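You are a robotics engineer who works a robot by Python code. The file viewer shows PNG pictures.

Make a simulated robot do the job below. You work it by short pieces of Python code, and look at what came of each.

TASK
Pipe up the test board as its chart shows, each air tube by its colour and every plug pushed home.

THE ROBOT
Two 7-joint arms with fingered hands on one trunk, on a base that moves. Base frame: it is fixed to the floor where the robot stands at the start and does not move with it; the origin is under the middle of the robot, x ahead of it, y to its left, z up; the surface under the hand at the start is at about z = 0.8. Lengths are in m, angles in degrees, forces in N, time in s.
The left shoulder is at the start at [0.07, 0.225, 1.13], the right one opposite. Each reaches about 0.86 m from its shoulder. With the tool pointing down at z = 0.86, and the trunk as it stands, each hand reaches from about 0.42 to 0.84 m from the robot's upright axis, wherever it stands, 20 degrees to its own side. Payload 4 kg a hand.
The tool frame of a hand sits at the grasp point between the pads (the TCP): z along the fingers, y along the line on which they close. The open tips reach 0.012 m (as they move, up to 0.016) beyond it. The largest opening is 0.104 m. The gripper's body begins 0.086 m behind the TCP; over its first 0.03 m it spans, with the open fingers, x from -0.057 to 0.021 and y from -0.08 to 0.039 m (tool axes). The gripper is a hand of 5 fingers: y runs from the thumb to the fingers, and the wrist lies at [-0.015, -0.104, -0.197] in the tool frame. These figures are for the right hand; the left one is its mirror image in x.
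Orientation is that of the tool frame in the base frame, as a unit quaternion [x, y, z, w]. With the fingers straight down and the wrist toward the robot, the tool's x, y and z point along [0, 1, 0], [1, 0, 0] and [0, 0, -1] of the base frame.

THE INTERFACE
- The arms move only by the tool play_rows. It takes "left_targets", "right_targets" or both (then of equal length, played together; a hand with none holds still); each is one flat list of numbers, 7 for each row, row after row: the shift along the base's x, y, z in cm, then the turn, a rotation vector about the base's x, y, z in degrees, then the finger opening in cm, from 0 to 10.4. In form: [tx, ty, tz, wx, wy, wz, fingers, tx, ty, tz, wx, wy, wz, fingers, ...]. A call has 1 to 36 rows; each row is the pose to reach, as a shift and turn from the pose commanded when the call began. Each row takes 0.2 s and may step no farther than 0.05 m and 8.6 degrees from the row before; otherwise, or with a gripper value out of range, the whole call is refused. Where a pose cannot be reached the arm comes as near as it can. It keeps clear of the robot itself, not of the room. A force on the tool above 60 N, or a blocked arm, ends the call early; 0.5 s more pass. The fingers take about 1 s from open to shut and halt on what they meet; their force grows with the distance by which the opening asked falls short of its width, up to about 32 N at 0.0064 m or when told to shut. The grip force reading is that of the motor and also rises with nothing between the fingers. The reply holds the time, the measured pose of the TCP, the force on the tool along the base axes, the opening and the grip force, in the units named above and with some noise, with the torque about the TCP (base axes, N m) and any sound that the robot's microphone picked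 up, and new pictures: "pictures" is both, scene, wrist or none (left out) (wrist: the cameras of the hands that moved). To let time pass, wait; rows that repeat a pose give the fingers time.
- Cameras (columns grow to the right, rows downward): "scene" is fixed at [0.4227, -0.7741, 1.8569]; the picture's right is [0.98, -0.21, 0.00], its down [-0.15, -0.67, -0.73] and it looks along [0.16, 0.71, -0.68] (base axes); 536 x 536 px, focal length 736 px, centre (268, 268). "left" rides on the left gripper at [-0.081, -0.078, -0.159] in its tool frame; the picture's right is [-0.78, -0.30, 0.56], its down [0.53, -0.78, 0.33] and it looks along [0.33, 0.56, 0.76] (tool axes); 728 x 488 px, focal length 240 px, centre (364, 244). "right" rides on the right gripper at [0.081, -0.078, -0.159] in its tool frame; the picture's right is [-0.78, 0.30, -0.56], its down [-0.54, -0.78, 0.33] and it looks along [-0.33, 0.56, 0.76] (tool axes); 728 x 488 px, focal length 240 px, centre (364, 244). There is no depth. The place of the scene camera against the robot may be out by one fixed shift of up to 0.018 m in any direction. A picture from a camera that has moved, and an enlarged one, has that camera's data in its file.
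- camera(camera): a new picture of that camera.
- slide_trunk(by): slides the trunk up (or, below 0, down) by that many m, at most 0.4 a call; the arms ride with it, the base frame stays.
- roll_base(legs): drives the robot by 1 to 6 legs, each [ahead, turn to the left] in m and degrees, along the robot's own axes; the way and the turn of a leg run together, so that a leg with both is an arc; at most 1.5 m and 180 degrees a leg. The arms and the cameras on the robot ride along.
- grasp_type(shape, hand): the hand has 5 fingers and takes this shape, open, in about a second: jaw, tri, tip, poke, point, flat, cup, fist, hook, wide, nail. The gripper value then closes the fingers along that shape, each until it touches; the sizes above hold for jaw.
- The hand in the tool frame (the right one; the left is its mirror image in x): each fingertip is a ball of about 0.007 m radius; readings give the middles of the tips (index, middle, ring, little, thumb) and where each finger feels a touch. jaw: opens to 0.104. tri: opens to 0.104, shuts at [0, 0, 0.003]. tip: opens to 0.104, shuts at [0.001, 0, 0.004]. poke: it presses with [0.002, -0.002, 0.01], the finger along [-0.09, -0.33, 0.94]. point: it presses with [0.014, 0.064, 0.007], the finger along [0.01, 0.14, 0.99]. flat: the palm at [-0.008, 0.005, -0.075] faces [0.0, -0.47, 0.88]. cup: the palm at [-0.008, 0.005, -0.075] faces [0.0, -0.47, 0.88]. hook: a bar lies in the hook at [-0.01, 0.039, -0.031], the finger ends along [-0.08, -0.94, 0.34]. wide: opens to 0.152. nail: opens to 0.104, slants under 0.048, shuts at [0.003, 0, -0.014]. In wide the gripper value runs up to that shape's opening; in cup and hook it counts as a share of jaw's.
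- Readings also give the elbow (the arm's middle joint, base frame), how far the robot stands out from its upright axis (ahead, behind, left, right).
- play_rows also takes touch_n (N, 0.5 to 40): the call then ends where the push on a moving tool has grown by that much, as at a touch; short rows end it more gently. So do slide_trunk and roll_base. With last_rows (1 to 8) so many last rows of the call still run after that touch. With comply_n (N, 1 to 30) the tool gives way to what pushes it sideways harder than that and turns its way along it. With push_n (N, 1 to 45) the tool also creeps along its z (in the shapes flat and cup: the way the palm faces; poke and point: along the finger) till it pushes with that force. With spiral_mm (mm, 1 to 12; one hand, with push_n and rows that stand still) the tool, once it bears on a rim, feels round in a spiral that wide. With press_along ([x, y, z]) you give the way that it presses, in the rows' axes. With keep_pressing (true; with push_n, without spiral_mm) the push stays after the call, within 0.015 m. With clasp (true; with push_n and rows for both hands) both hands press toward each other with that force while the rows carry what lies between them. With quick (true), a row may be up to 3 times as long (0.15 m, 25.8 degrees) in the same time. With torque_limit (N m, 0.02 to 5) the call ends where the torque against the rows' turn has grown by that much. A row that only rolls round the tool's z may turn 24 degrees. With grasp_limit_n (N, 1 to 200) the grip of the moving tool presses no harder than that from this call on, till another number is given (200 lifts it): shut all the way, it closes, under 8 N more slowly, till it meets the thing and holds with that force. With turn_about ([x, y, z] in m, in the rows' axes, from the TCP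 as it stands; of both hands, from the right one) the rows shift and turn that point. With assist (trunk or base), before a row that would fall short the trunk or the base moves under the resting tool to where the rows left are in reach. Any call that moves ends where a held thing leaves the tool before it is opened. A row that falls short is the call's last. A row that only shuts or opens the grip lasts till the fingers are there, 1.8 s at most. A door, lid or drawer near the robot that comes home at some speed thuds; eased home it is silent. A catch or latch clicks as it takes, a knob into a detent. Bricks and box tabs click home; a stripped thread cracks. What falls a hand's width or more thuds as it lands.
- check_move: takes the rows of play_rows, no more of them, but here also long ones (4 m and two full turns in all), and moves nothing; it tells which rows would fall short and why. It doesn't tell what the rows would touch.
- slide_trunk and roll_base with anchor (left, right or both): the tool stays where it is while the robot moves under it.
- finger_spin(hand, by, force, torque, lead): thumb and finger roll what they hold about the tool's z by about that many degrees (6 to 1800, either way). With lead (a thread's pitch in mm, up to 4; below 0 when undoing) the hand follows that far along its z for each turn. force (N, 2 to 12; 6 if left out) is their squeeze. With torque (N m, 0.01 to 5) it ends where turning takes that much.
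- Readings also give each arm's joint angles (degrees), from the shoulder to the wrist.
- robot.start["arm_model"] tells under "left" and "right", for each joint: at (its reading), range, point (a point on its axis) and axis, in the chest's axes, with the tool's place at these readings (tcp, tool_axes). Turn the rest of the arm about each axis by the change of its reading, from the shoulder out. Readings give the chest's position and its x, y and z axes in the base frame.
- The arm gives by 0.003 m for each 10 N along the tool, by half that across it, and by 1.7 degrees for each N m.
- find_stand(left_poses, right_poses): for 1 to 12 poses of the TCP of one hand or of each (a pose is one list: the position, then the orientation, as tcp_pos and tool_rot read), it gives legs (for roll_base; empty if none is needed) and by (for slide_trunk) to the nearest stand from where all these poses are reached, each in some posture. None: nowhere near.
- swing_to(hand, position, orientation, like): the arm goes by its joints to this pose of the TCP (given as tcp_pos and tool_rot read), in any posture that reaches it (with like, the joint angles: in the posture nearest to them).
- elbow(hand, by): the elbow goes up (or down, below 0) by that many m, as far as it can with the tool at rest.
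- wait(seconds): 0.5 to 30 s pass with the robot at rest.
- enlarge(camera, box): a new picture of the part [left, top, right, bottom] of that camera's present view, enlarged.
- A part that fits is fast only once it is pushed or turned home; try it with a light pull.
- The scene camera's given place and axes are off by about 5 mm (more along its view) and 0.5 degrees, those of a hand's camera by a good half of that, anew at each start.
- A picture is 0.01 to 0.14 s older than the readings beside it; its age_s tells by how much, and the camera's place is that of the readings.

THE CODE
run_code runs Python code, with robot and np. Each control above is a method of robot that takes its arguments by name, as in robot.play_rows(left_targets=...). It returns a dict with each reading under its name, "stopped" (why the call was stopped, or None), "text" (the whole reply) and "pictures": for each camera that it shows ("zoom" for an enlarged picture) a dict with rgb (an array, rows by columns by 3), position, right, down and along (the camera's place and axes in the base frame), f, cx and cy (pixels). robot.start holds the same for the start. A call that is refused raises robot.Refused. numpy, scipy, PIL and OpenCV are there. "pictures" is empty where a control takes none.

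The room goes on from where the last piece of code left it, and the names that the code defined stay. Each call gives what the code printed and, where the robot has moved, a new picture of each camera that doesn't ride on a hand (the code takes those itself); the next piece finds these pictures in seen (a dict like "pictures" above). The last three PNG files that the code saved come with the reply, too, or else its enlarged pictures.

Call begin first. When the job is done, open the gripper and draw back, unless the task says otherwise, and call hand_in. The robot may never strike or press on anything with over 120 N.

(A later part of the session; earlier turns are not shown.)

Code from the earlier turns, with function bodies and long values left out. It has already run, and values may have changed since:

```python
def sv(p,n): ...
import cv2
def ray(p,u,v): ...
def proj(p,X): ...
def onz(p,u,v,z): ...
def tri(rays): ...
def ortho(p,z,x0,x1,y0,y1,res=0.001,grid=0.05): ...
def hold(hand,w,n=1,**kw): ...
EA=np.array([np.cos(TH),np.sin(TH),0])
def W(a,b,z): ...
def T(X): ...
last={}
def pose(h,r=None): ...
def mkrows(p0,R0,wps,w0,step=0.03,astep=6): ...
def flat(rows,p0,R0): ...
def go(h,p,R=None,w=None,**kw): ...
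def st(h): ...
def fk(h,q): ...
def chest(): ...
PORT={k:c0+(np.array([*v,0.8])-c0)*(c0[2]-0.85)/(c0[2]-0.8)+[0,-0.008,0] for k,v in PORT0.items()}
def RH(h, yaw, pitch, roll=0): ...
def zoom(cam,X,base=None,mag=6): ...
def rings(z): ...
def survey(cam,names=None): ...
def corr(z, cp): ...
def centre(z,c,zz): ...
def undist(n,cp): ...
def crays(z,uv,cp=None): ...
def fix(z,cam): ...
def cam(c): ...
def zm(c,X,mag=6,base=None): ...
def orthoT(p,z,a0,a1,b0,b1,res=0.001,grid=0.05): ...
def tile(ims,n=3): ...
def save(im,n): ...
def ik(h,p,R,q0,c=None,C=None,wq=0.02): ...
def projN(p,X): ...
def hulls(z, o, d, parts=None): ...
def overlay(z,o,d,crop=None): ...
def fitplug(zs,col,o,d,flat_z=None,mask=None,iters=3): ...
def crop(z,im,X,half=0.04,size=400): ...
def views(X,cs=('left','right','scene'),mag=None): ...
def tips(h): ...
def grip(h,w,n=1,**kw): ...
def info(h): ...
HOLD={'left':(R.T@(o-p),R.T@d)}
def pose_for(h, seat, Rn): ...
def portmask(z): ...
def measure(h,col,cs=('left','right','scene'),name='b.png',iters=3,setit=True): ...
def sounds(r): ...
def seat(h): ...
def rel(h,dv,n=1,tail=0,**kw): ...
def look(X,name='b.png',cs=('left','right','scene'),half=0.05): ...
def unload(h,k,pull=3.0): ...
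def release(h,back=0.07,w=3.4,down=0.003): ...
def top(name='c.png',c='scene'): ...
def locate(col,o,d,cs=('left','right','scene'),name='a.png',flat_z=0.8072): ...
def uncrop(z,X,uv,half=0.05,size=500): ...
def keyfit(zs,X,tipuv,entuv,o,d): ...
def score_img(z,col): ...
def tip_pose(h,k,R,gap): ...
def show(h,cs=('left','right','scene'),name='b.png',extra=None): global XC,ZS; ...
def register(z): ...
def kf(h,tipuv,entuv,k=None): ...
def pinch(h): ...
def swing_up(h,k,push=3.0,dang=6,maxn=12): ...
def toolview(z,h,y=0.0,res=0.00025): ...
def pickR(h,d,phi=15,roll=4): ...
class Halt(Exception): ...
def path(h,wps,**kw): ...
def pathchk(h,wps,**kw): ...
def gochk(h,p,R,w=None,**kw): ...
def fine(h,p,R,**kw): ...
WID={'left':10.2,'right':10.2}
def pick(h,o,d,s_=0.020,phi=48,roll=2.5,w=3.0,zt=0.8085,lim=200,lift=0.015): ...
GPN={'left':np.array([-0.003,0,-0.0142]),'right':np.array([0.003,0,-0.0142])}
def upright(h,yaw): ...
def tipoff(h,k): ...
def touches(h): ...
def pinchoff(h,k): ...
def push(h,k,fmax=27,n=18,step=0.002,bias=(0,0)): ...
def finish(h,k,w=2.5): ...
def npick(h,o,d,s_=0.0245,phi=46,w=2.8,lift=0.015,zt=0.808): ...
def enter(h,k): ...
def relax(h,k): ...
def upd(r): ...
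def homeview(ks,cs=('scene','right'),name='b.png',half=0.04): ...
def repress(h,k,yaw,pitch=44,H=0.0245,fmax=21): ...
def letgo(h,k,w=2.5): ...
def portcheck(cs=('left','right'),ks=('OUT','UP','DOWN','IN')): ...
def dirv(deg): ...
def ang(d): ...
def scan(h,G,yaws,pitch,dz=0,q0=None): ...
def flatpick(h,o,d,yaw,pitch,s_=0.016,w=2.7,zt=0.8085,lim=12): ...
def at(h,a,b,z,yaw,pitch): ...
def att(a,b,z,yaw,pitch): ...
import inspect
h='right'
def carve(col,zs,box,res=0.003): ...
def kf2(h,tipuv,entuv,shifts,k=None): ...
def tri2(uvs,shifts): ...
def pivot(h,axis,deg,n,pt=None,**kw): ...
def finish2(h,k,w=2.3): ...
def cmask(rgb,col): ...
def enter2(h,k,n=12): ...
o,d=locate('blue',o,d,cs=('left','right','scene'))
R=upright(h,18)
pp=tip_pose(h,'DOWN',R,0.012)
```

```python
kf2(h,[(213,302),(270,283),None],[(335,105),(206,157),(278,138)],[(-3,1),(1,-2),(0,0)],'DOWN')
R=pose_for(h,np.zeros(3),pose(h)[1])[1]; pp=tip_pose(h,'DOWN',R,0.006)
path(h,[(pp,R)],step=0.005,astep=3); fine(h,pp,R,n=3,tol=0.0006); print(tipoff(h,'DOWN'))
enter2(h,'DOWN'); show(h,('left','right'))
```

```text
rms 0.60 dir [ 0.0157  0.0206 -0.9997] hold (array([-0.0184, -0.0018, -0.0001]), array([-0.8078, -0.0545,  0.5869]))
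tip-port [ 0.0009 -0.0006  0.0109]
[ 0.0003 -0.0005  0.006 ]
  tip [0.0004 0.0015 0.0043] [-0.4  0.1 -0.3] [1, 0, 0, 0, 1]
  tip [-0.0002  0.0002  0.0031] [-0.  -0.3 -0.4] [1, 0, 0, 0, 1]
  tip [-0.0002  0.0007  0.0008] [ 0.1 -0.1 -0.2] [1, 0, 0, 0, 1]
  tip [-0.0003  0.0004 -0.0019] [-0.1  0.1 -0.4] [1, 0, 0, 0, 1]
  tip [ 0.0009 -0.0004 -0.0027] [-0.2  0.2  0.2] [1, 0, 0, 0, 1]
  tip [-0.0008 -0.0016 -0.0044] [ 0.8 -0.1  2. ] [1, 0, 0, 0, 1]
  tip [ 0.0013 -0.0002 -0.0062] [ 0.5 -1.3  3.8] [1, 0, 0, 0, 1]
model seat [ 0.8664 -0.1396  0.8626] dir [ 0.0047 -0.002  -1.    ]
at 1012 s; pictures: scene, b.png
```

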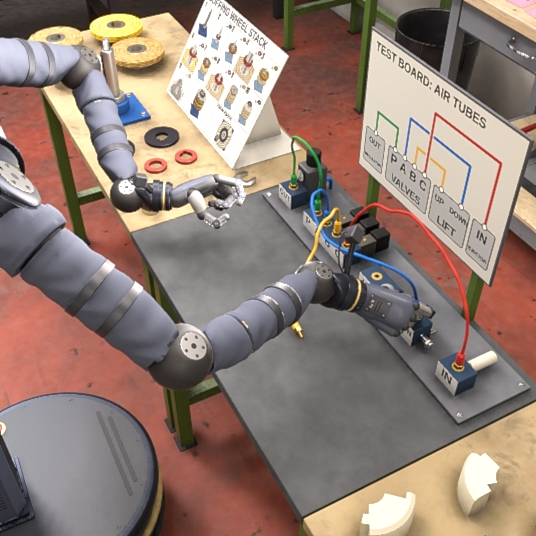

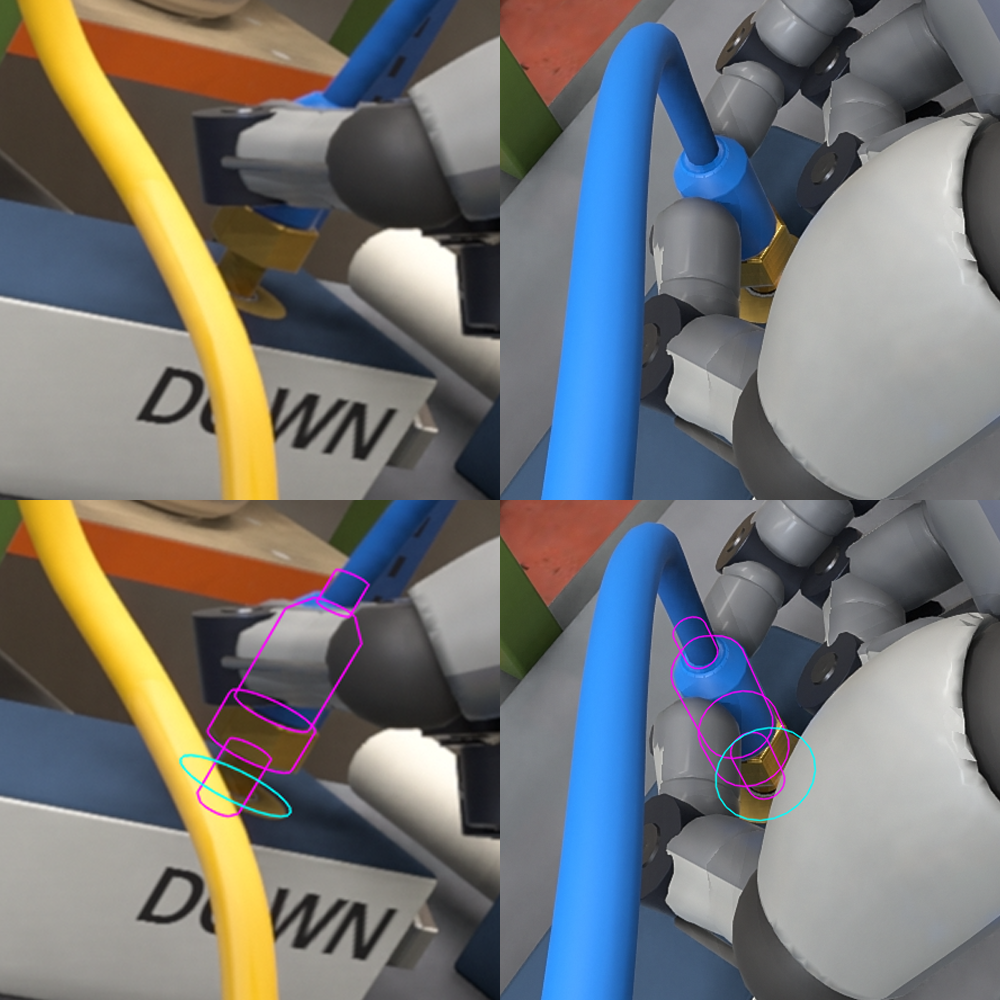

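```python
ok=push(h,'DOWN',fmax=26,bias=(0.0,0.0)); print(ok); info(h); look(PORT['DOWN']+[0,0,0.015],cs=('left','right'))
```

```text
pinch [ 0.0008 -0.0001  0.0073] F [ 1.7 -1.1  5.2] 31.8 [1, 0, 0, 0, 1]
  pinch [-0.0005 -0.0009  0.0048] F [ 2.  -0.8  4.7] 31.7 [1, 0, 0, 0, 1]
  pinch [0.0007 0.0001 0.0043] F [ 2.2 -2.1  6.3] 31.1 [1, 0, 0, 0, 1]
  pinch [ 0.0001 -0.0003  0.0036] F [ 2.2 -1.9  9.1] 32.2 [1, 0, 0, 0, 1]
  pinch [ 0.001  -0.0008  0.0034] F [ 2.8 -1.9  9.4] 32.1 [1, 0, 0, 0, 1]
  pinch [0.0003 0.0004 0.0034] F [ 2.8 -1.6 11.7] 32.4 [1, 0, 0, 0, 1]
  pinch [-0.001   0.      0.0031] F [ 2.5 -2.2 13.9] 31.9 [1, 0, 0, 0, 1]
  [t=1019] ['heard: snap']
  SOUND ['heard: snap']
  pinch [-0.0005  0.0006 -0.0019] F [ 3.5 -2.1 12.4] 31.9 [1, 0, 0, 0, 1]
True
right w 0.0081 gf 31.9 F [3.8, -0.9, 12.3] mean [3.9, -1.09, 12.39] tips [[0.0039, 0.0117, -0.013], [0.0046, -0.0128, -0.0165]] touch ['right_touch: [[0.0013, 0.007, -0.0108], -, -, -, [0.0028, -0.0081, -0.0126]]']
at 1019 s; pictures: scene, b.png
```

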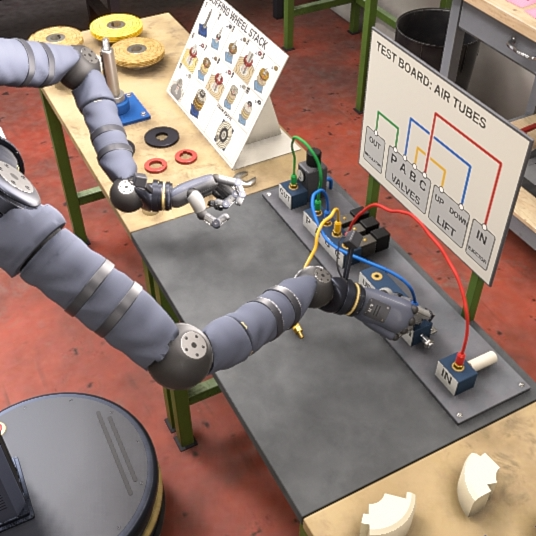

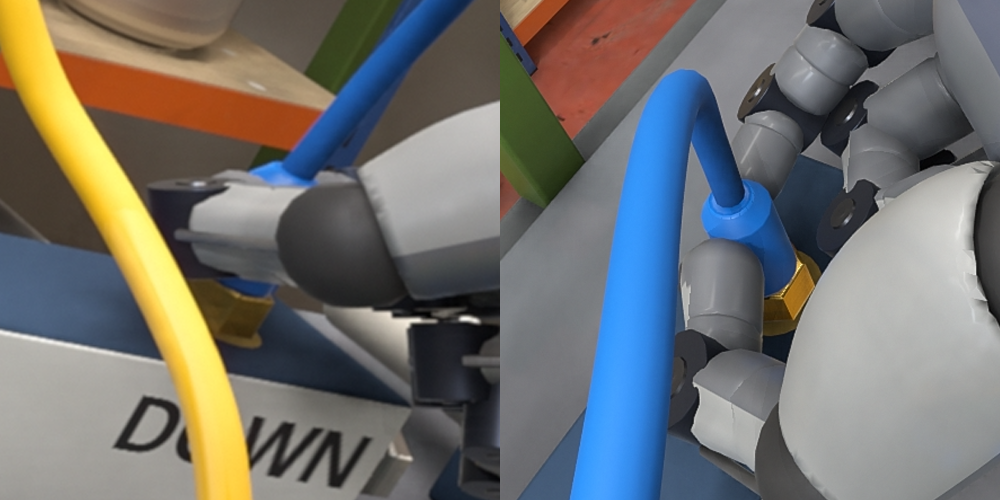

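```python
def finish3(h,k,w=2.5,back=None):
    relax(h,k); z0=pinchoff(h,k)[2]
    for i in range(6):
        r=rel(h,[0,0,0.0015],2,2); print('  pull',round(pinchoff(h,k)[2]-z0,4),T(r[h+'_mean force']).round(1))
        if r[h+'_mean force'][2]<-2.5: break
    for i in range(12):
        r=rel(h,[0,0,-0.003],2,2)
        if r[h+'_mean force'][2]>13 or any(touches(h)[1:4]): break
    print('  reseat',round(pinchoff(h,k)[2]-z0,4),T(r[h+'_mean force']).round(1),touches(h))
    for i in range(10):
        F=np.array(last[h+'_mean force'])
        if F[2]<3.5: break
        lat=np.clip(F[:2]*0.00015,-0.001,0.001); rel(h,[lat[0],lat[1],min(0.005,(F[2]-1.5)*0.0005)],2,2)
    grip(h,w,3); b=-pose(h)[1][:,2].copy(); b[2]=0; b/=np.linalg.norm(b)
    rel(h,b*0.03+[0,0,0.006],6,0,touch_n=5)
    rel(h,(b*0.04+[0,0,0.012]) if back is None else back,5,1,touch_n=5)
finish3(h,'DOWN',back=W(-0.05,-0.05,0.015)); st(h)
pathchk(h,[at(h,0.70,-0.27,0.97,35,55)],step=0.025,astep=6); st(h)
homeview(['DOWN'],cs=('left','right','scene'))
zs=[fix(robot.enlarge(camera='scene',box=[230,140,500,410])['pictures']['zoom'],'scene'),zm('left',W(0.78,0.0,0.88),1.5),cam('right')]
save(tile([z['rgb'] for z in zs],2),'a.png')
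```

```text
relaxed [0.1 0.5 0.9] [1, 0, 0, 0, 1]
  pull 0.003 [3.1 0.8 0.8]
  pull 0.0018 [ 1.1  0.4 -2.5]
  pull 0.0019 [ 0.8 -0.4 -6.2]
  reseat -0.001 [ 3.1 -2.5 15.5] [1, 0, 0, 0, 1]
right T [ 0.7974 -0.1969  0.8866] q [29.2, 57.4, -51.1, 89.8, -8.5, -48.3, 152.3] F [0.6, 0.3, 0.3] w 0.0257 gf 0.0 elbow [ 0.3252 -0.2527  1.0778]
right T [ 0.7058 -0.2664  0.9552] q [38.0, 86.0, -57.7, 101.7, 38.5, -36.2, 110.3] F [-0.7, -0.1, -0.3] w 0.0257 gf 0.0 elbow [ 0.2574 -0.3116  1.2089]
at 1042 s; pictures: scene, b.png, a.png
```

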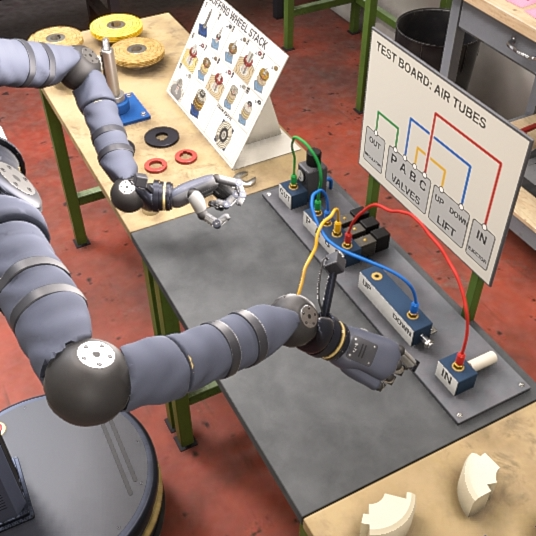

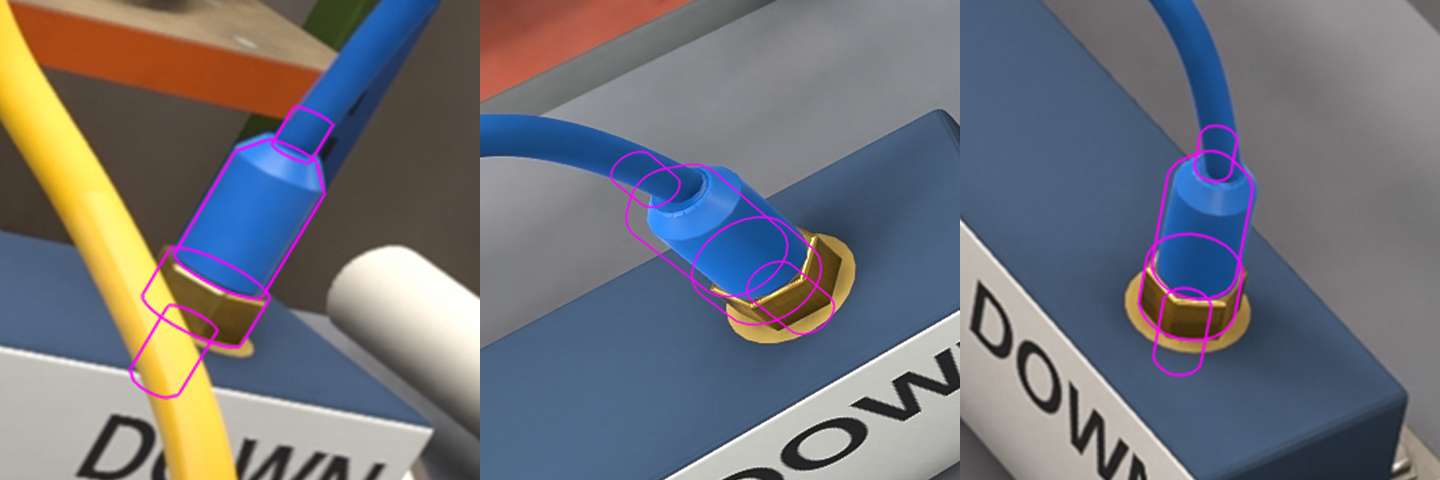

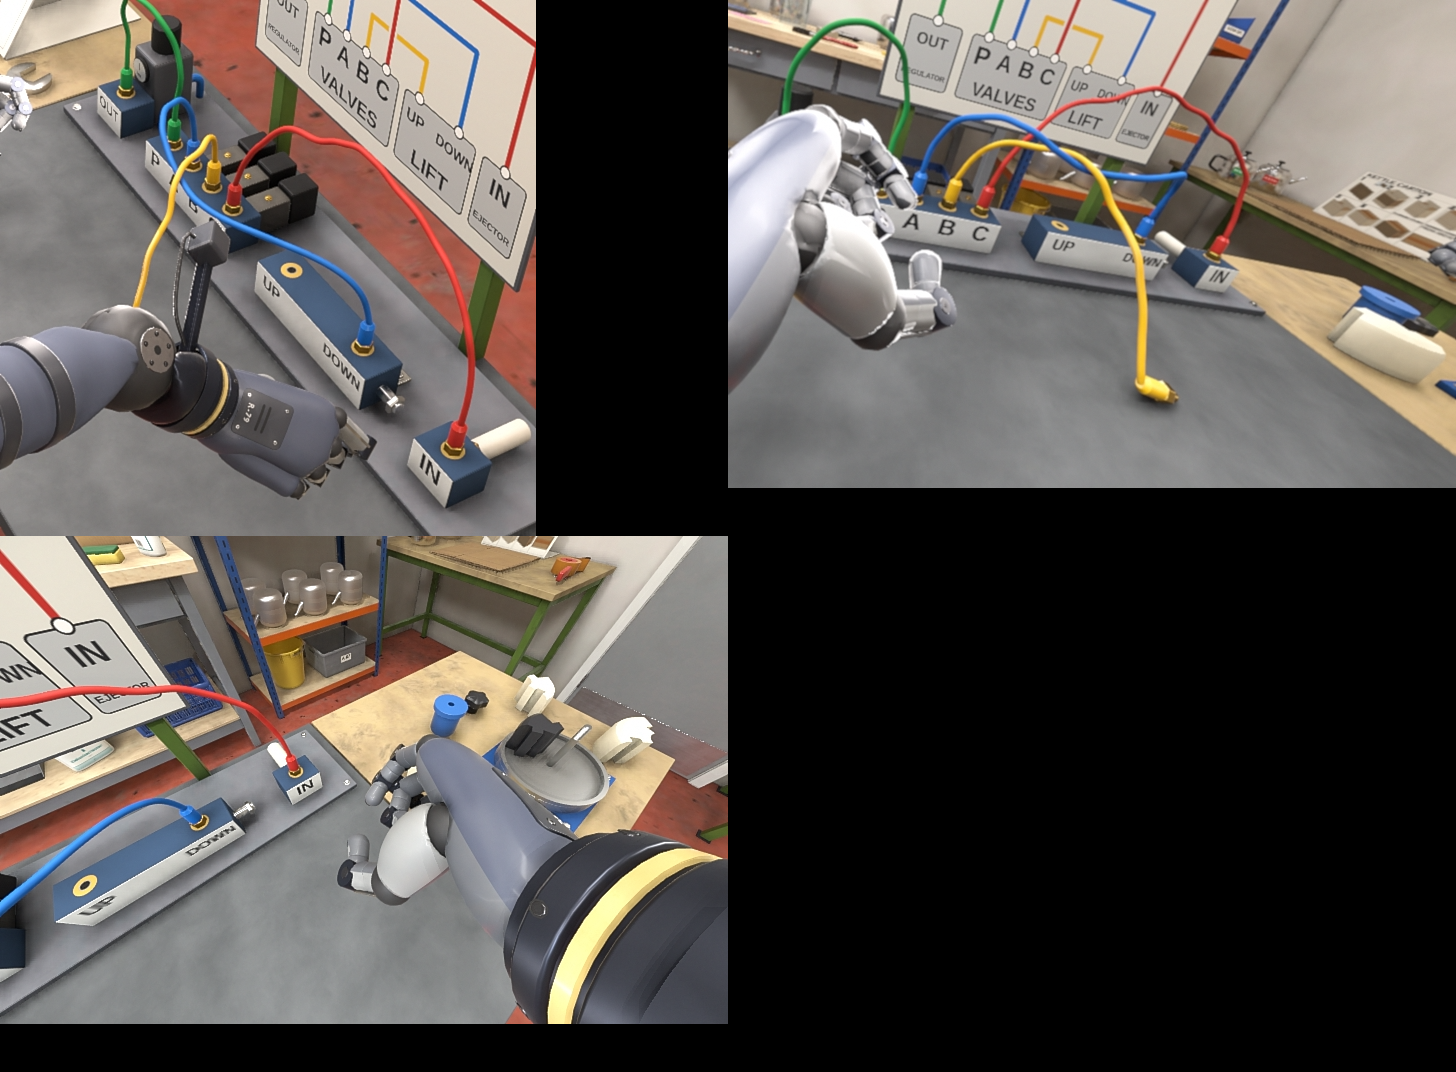

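```python
pathchk('left',[(W(0.65,0.30,0.96),RH('left',-62,28,22))],step=0.03)
upd(robot.slide_trunk(by=0.05))
pathchk(h,[at(h,0.62,-0.15,1.02,55,65),at(h,0.59,0.0,1.02,70,70)],step=0.03,astep=6); st(h); st('left')
zs=[fix(robot.enlarge(camera='scene',box=[230,140,500,410])['pictures']['zoom'],'scene'),zm('left',W(0.76,0.0,0.88),1.7),cam('right')]
for col in ('yellow','blue'):
    X=carve(col,zs[:2],(0.6,0.92,-0.2,0.2,0.8,1.05),0.003); print(col,len(X))
    out=[]
    if col=='blue':
        for b in np.arange(0.15,-0.16,-0.025):
            k=abs(X[:,1]-b)<0.003
            if k.any(): out.append(np.median(X[k],0).round(3).tolist())
    else:
        for a in np.arange(0.85,0.64,-0.02):
            k=abs(X[:,0]-a)<0.003
            if k.any(): out.append(np.median(X[k],0).round(3).tolist())
    print(out)
save(tile([z['rgb'] for z in zs],2),'a.png'); top()
```

```text
off by 0.003685798270891271 0.3783598660439266
right T [0.5912 0.0049 1.0078] q [38.9, 74.5, -58.6, 138.5, 31.2, -65.6, 96.2] F [0.3, 0.4, 0.4] w 0.0257 gf 0.0 elbow [ 0.2963 -0.2983  1.2124]
left T [0.6513 0.2988 1.0091] q [73.0, 48.6, -120.7, 123.4, 138.7, 59.5, -7.8] F [-1.1, -0.4, 0.1] w 0.0261 gf 0.0 elbow [0.4496 0.701  1.208 ]
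yellow 855
[[0.849, 0.127, 0.908], [0.831, 0.091, 0.947], [0.807, 0.04, 0.947], [0.792, 0.061, 0.959], [0.771, 0.049, 0.959], [0.749, 0.025, 0.929], [0.731, 0.016, 0.914], [0.708, 0.001, 0.881], [0.689, -0.011, 0.836], [0.672, -0.027, 0.818]]
blue 2019
[[0.834, 0.15, 0.956], [0.801, 0.127, 0.971], [0.783, 0.097, 0.968], [0.779, 0.075, 0.959], [0.779, 0.049, 0.95], [0.771, 0.022, 0.953], [0.768, -0.002, 0.962], [0.786, -0.023, 0.95], [0.792, -0.05, 0.959], [0.801, -0.074, 0.962], [0.825, -0.101, 0.953], [0.837, -0.125, 0.95], [0.849, -0.149, 0.934]]
at 1047 s; pictures: scene, a.png, c.png
```

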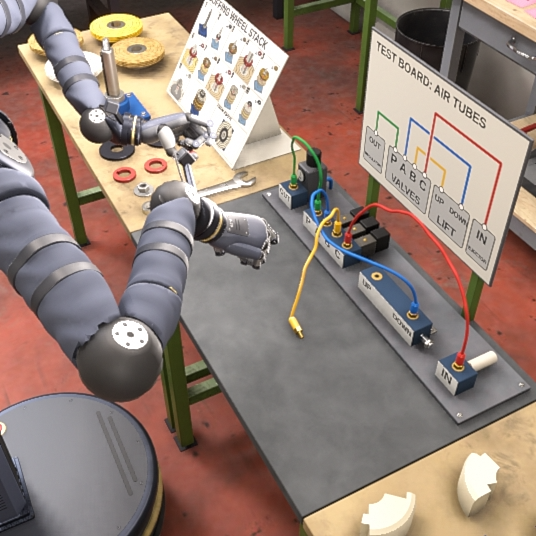

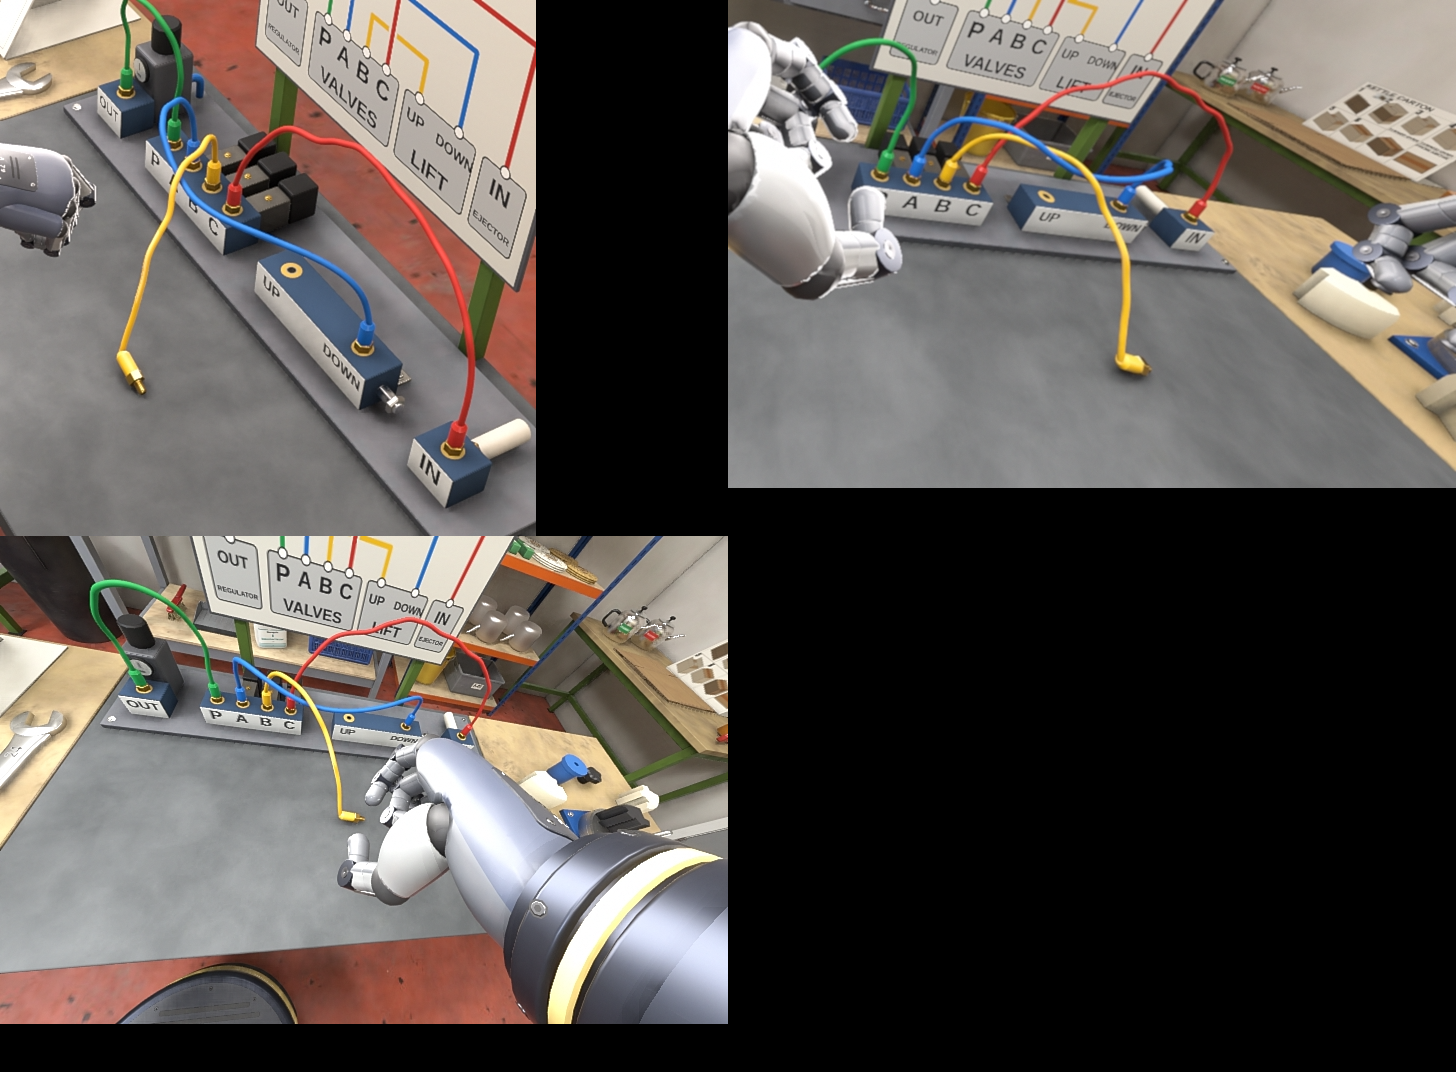

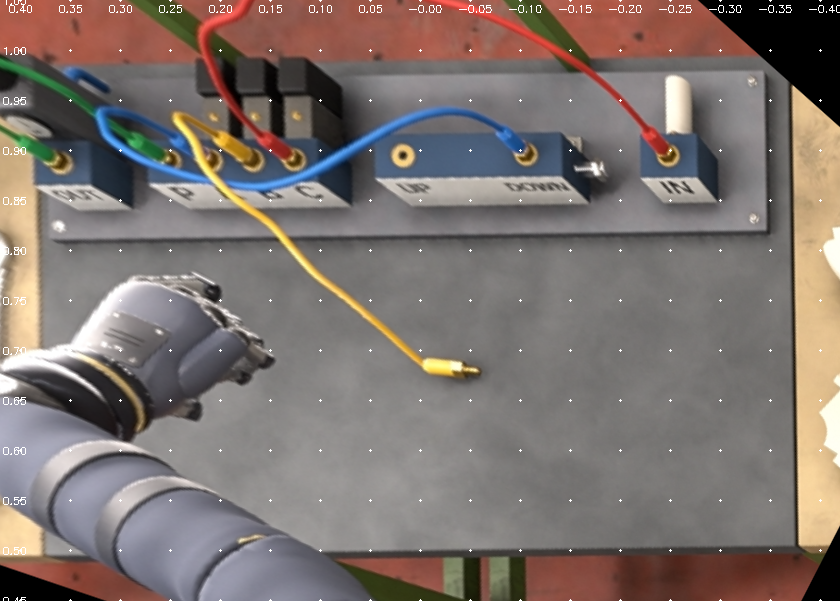

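```python
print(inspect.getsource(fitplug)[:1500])
o=W(0.68,-0.04,0.81); d=dirv(-98)
zs=views(o-d*0.008,('left','right','scene'))
XC=o-d*0.008; ZS=zs
save(tile([crop(z,z['rgb'],XC,0.05,500) for z in zs]),'b.png')
```

```text
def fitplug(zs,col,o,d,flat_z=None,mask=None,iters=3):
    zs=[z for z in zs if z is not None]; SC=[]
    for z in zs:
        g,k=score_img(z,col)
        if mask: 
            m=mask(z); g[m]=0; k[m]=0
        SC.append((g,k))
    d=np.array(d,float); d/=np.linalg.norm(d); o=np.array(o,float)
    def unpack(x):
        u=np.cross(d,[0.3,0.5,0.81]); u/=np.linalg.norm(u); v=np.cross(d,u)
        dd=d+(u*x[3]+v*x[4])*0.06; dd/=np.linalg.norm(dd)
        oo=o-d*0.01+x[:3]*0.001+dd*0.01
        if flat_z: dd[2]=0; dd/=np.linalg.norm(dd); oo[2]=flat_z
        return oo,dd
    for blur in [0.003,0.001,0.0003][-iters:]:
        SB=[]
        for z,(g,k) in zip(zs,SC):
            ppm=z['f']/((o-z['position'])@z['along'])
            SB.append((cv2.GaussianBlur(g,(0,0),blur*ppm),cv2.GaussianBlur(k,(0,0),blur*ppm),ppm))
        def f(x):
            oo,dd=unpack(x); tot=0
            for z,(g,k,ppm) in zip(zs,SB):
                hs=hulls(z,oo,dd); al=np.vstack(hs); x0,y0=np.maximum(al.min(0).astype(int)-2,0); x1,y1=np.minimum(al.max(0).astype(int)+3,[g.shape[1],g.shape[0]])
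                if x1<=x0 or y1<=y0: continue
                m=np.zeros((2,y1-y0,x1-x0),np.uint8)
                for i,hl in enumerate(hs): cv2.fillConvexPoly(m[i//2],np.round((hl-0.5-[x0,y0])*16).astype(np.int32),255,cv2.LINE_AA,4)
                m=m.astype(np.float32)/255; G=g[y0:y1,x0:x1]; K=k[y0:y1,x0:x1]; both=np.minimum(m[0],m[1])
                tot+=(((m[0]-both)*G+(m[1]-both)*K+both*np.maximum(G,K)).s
at 1047 s; pictures: b.png
```

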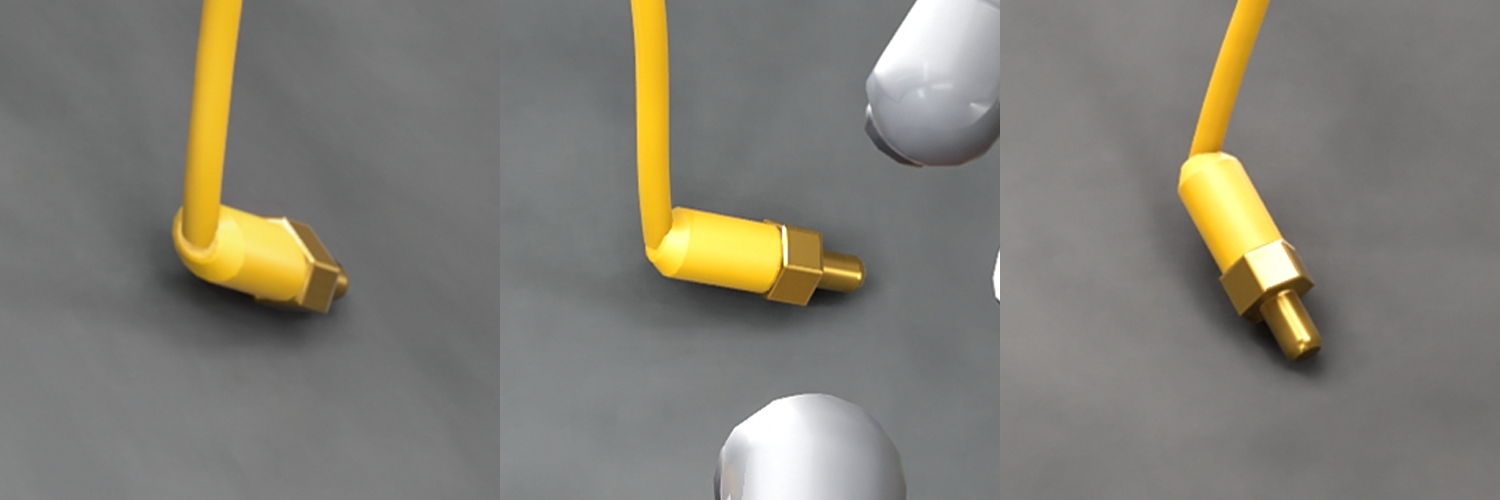

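```python
Z3=[(0,0)]*3
tip,e1=tri2([(340,280),(364,272),(305,350)],Z3); ent,e2=tri2([(198,243),(153,243),(203,162)],Z3)
dd=(tip-ent)/np.linalg.norm(tip-ent); print(T(tip),e1,T(ent),e2,np.linalg.norm(tip-ent),T(dd),ang(dd))
t2,e=tri2([(222,0),(148,0),None],Z3); print(T(t2),e)
X=carve('yellow',[zm('scene',W(0.71,0,0.87),5),zm('left',W(0.71,0,0.87),3)],(0.64,0.8,-0.05,0.08,0.81,0.97),0.0015)
for z in np.arange(0.825,0.96,0.015):
    k=abs(X[:,2]-z)<0.002
    if k.any(): print(np.median(X[k],0).round(3),X[k].std(0).round(3))
```

```text
[ 0.6796 -0.0569  0.8051] 0.36815929716628465 [ 0.6794 -0.0121  0.8164] 0.7266789145321927 0.04624880512900782 [ 0.0044 -0.9698 -0.244 ] -89.73921028129094
[ 0.7017 -0.0024  0.8633] 2.1530406305797416
[ 0.68  -0.014  0.825] [0.005 0.007 0.001]
[ 0.689 -0.008  0.84 ] [0.002 0.002 0.001]
[ 0.697 -0.006  0.855] [0.002 0.002 0.001]
[ 0.703 -0.002  0.87 ] [0.002 0.002 0.001]
[0.71  0.003 0.885] [0.002 0.002 0.001]
[0.716 0.009 0.9  ] [0.002 0.002 0.001]
[0.728 0.015 0.915] [0.003 0.002 0.001]
[0.749 0.027 0.93 ] [0.003 0.002 0.001]
[0.758 0.036 0.945] [0.014 0.004 0.001]
at 1047 s; pictures: 1955_zoom.png, 1957_zoom.png
```

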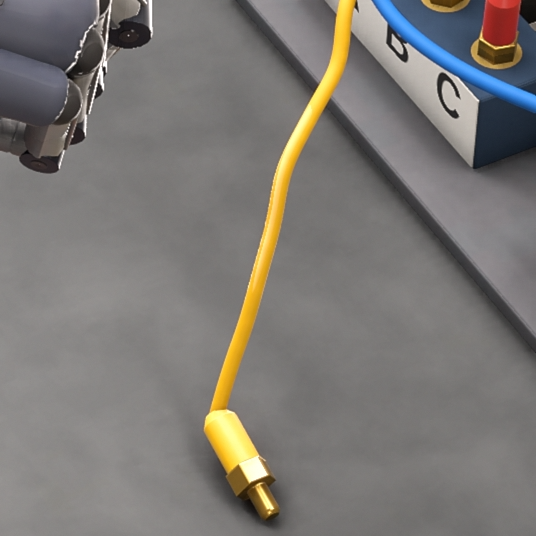

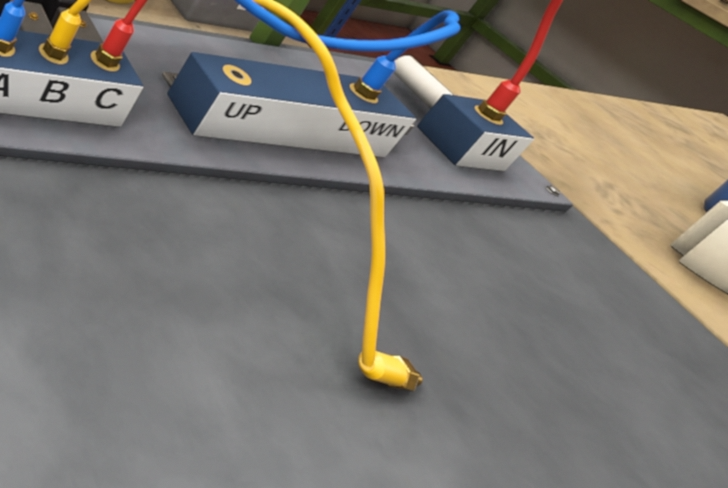

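```python
pathchk(h,[at(h,0.61,-0.14,0.97,60,48)],step=0.03,astep=6); st(h)
GL=np.array([0,0,0.0035])
def atl(a,b,z,yaw,pitch,roll=0):
    R=RH('left',yaw,pitch,roll); return (W(a,b,z)-R@GL,R)
ql=np.array(last['left_joint angles'])
for y in (-65,-80):
  for pt in (15,30):
    for ro in (-15,0,15):
        p_,R_=atl(0.715,0.007,0.897,y,pt,ro); q,e,el=ik('left',p_,R_,ql); print(y,pt,ro,round(e,1),np.round(q).astype(int).tolist(),el.round(2))
qr=np.array(last['right_joint angles'])
scan(h,W(0.69,0.0,0.86),[65,50,35],38,0,qr)
```

```text
right T [ 0.6134 -0.1337  0.9567] q [25.3, 92.3, -65.7, 116.5, -13.1, -14.9, 151.9] F [0.1, 0.3, 1.2] w 0.0257 gf 0.1 elbow [ 0.2292 -0.3162  1.2859]
-65 15 -15 0.0 [52, -5, -102, 67, 158, 52, 13] [0.49 0.42 1.08]
-65 15 0 0.0 [52, -6, -107, 63, 145, 54, 14] [0.48 0.41 1.08]
-65 15 15 0.0 [52, -7, -113, 58, 134, 56, 16] [0.48 0.4  1.08]
-65 30 -15 0.0 [39, -7, -75, 69, 164, 55, -31] [0.44 0.4  1.03]
-65 30 0 0.0 [54, -5, -100, 69, 164, 55, -14] [0.49 0.42 1.09]
-65 30 15 0.0 [58, -5, -111, 67, 155, 54, -9] [0.5  0.41 1.1 ]
-80 15 -15 0.0 [56, 0, -105, 67, 154, 34, 16] [0.5  0.45 1.1 ]
-80 15 0 0.0 [56, -1, -109, 62, 134, 37, 25] [0.5  0.44 1.09]
-80 15 15 0.0 [58, -4, -119, 56, 120, 44, 34] [0.5  0.42 1.1 ]
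-80 30 -15 10.7 [15, -23, -31, 70, 164, 37, -95] [0.32 0.33 1.  ]
-80 30 0 0.1 [61, -1, -107, 69, 164, 38, -10] [0.51 0.44 1.12]
-80 30 15 0.0 [62, -1, -114, 66, 145, 37, 1] [0.52 0.44 1.12]
   (65, np.float64(0.0), [23, 57, -63, 96, -25, -15, 150], [0.31, -0.25, 1.11])
   (50, np.float64(0.0), [19, 54, -61, 101, -25, -35, 153], [0.3, -0.24, 1.09])
   (35, np.float64(0.0), [17, 48, -58, 103, -25, -54, 155], [0.3, -0.22, 1.06])
at 1049 s; pictures: scene
```

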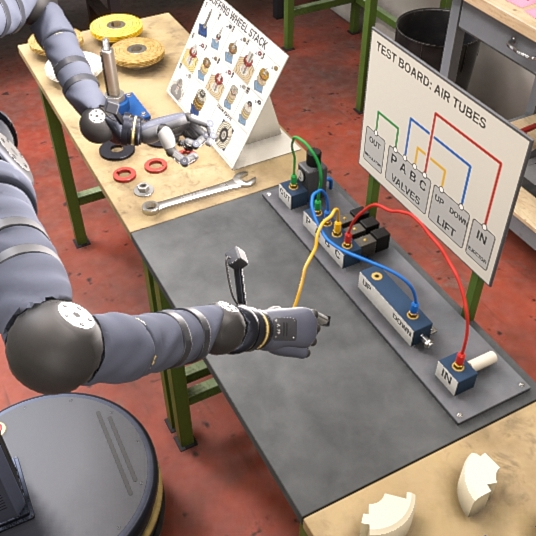

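```python
upd(robot.grasp_type(shape='tip',hand='left')); WID['left']=10.2
grip('left',4.0,4)
Pt,Rt=atl(0.715,0.007,0.897,-70,15,0)
pathchk('left',[(W(0.66,0.18,0.96),RH('left',-68,20,10)),(Pt-Rt[:,2]*0.05,Rt)],step=0.02,astep=5); st('left')
XC=W(0.715,0.007,0.897); ZS=views(XC,('left','right','scene'))
ims=[]
for z in ZS:
    im=z['rgb'].copy(); u=proj(z,XC); cv2.circle(im,(int(u[0]),int(u[1])),5,(255,0,255),1); ims.append(crop(z,im,XC,0.07,500))
save(tile(ims),'b.png')
```

```text
off by 0.002356146043450048 0.20809228857620723
left T [0.6965 0.0533 0.9108] q [52.6, 5.7, -105.4, 76.9, 141.2, 51.2, 11.6] F [0.2, 0.4, 0.1] w 0.0412 gf 0.1 elbow [0.4884 0.4776 1.0839]
at 1056 s; pictures: scene, b.png
```

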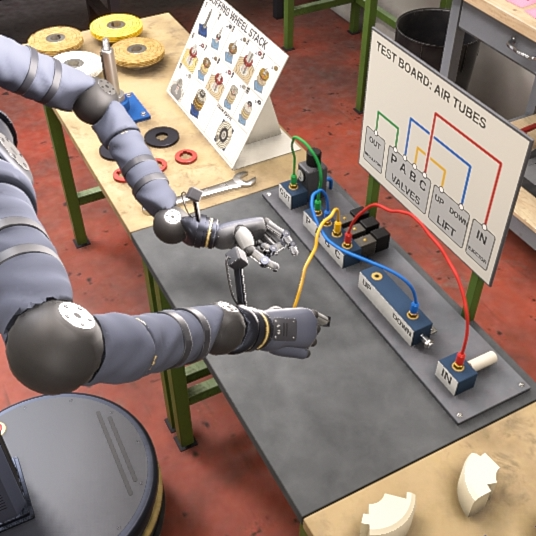

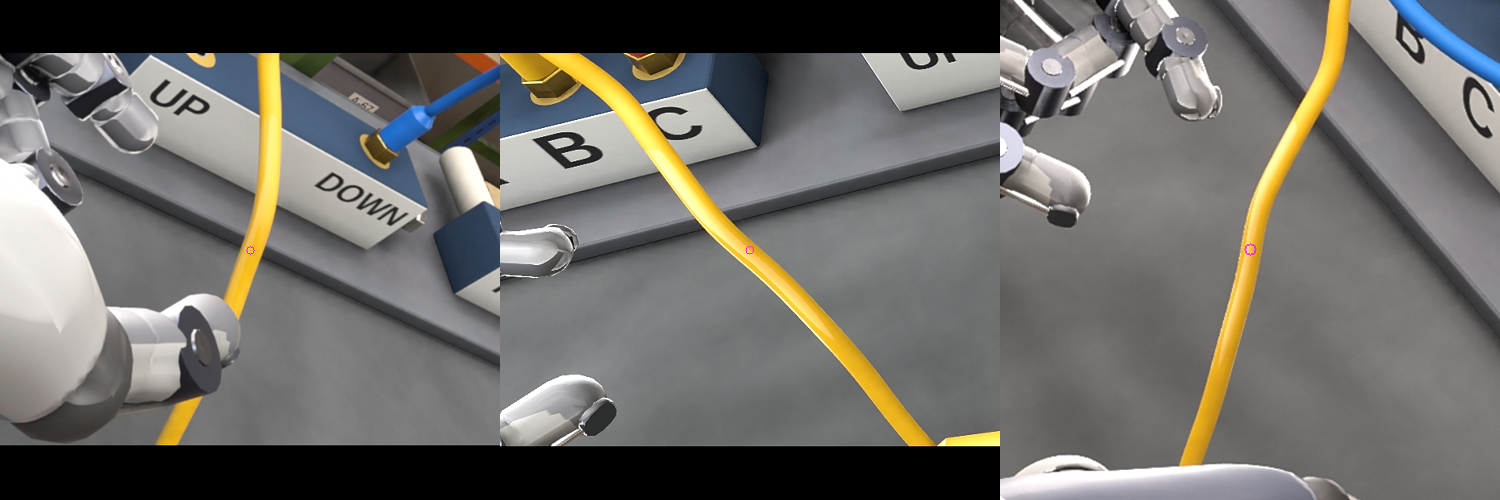

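```python
Pt2=Pt+Rt[:,2]*0.0015
path('left',[(Pt2,Rt)],step=0.012); fine('left',Pt2,Rt)
z0=zm('left',XC,3)
grip('left',0,6,grasp_limit_n=5); info('left'); z1=zm('left',XC,3)
r=rel('left',W(0,0,0.05),10,2); info('left')
upd(robot.wait(seconds=2))
X2=W(0.69,-0.005,0.87)
save(tile([z0,z1,zm('left',X2,2),zm('right',X2,2)],2),'a.png')
```

```text
off by 0.002393463834282117 0.24211184743306235
left w 0.0 gf 4.8 F [0.8, -0.2, 1.1] mean [0.1, 0.26, 0.03] tips [[-0.0001, 0.0093, 0.0058], [0.0011, -0.0066, 0.0047]] touch []
left w 0.0 gf 5.1 F [0.3, 0.7, -0.7] mean [0.12, 0.15, -0.01] tips [[-0.0001, 0.0093, 0.0058], [0.0011, -0.0066, 0.0047]] touch []
at 1067 s; pictures: scene, a.png
```

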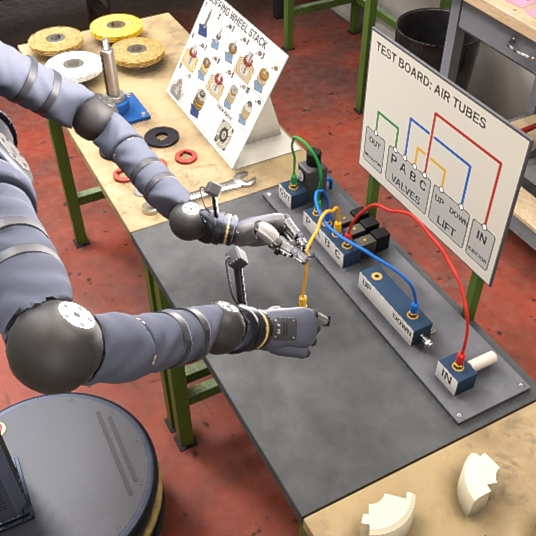

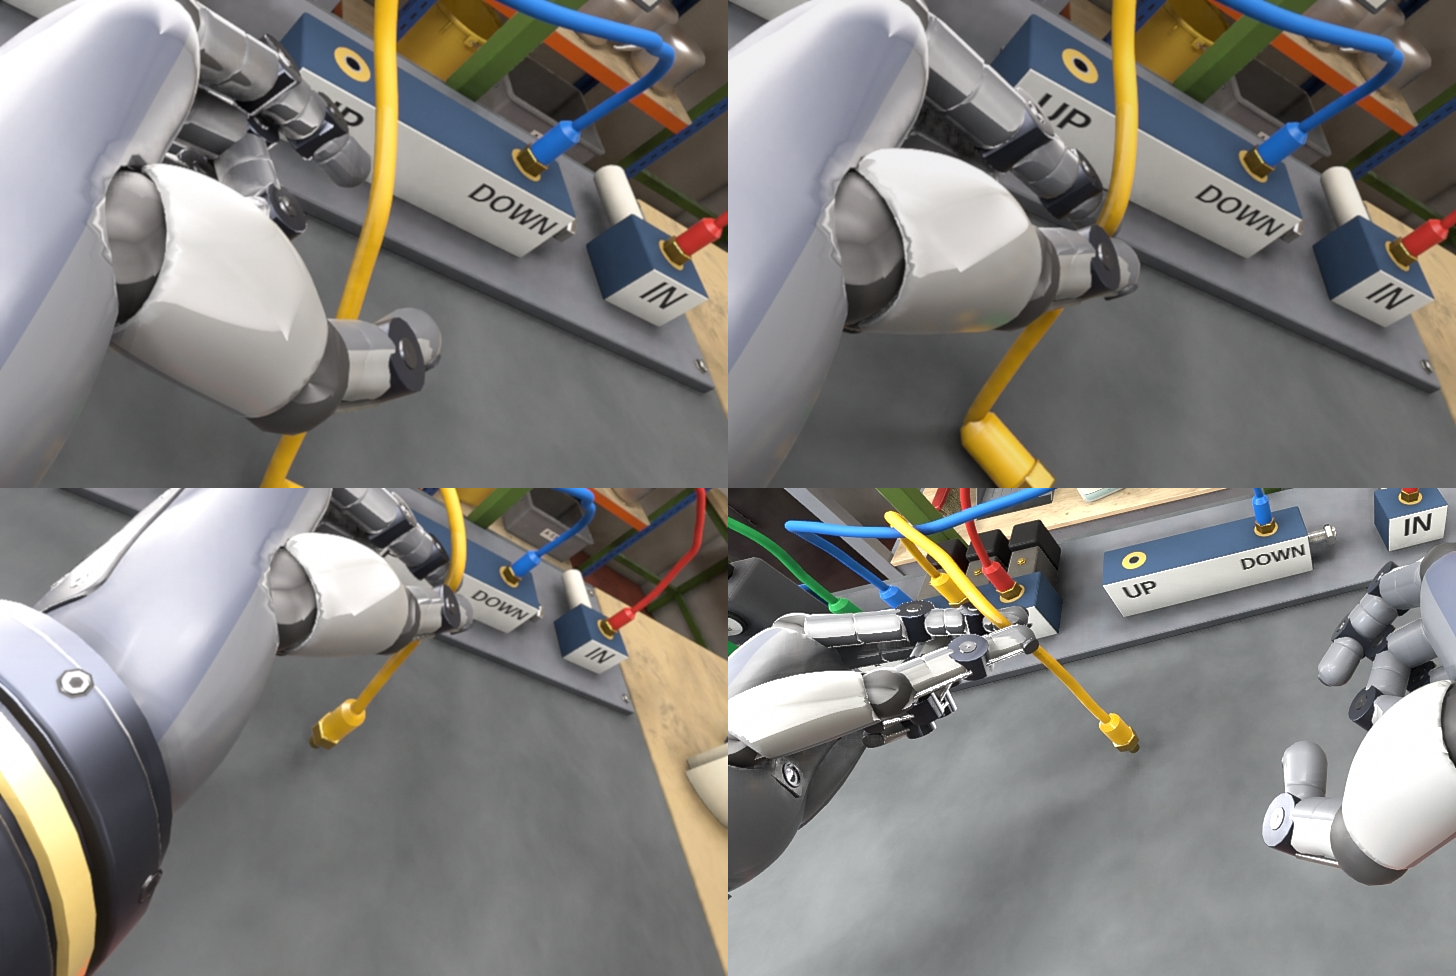

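```python
r=rel('left',W(0,0,0.012),4,2); upd(robot.wait(seconds=3))
XC=W(0.705,-0.003,0.85); ZS=views(XC,('left','right','scene'))
save(tile([crop(z,z['rgb'],XC,0.05,500) for z in ZS]),'b.png'); st('left')
```

```text
left T [0.7168 0.0076 0.9589] q [49.2, 0.5, -91.5, 74.3, 146.1, 46.1, -4.5] F [0.9, 0.1, -0.1] w 0.0 gf 4.8 elbow [0.4825 0.4462 1.069 ]
at 1072 s; pictures: scene, b.png
```

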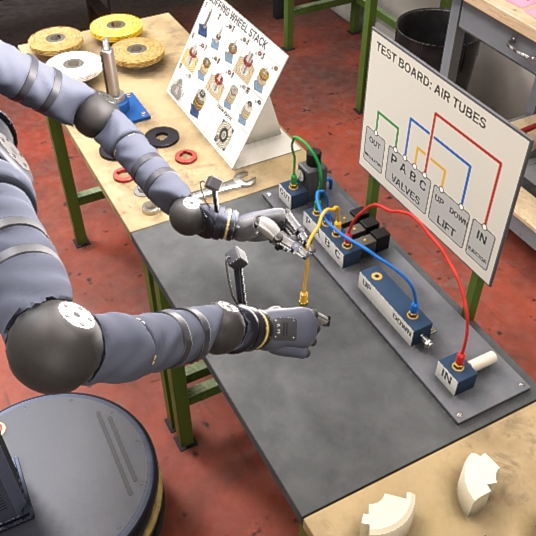

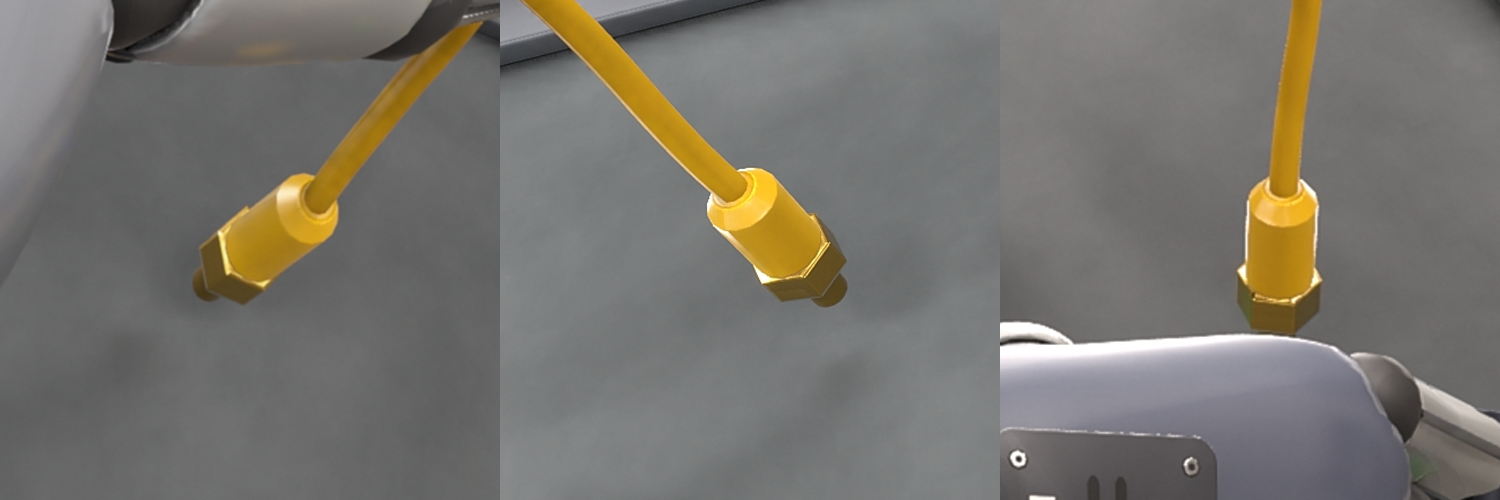

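```python
tip,e1=tri2([(206,286),(331,292),None],Z3); ent,e2=tri2([(318,199),(234,189),(284,189)],Z3)
dd=(tip-ent)/np.linalg.norm(tip-ent); print(T(tip),e1,T(ent),e2,np.linalg.norm(tip-ent),T(dd))
G=ent+np.array([0,0,-0.0105]); R=RH(h,52,36); P=G-R@(GPN[h]+[0,-0.001,0])
grip(h,3.0,2)
pathchk(h,[(P-R[:,2]*0.09+[0,0,-0.005],R),(P-R[:,2]*0.04,R)],step=0.02,astep=5); fine(h,P-R[:,2]*0.04,R); st(h)
upd(robot.wait(seconds=1))
XC=G.copy(); ZS=views(XC,('left','right','scene'))
save(tile([crop(z,z['rgb'],XC,0.05,500) for z in ZS]),'b.png'); print(T(G))
```

```text
[ 0.7088 -0.0073  0.821 ] 0.13093402816037822 [ 0.7092 -0.0073  0.868 ] 0.5409661342913847 0.04697667560758137 [-0.0084 -0.0009 -1.    ]
off by 0.003332137629440114 0.08433712971134368
right T [ 0.6956 -0.0253  0.871 ] q [12.8, 57.4, -50.3, 101.3, -23.0, -26.3, 150.3] F [-0.8, 0.9, -1.3] w 0.0295 gf 0.0 elbow [ 0.2783 -0.2524  1.103 ]
[ 0.7092 -0.0073  0.8575]
at 1078 s; pictures: scene, b.png
```

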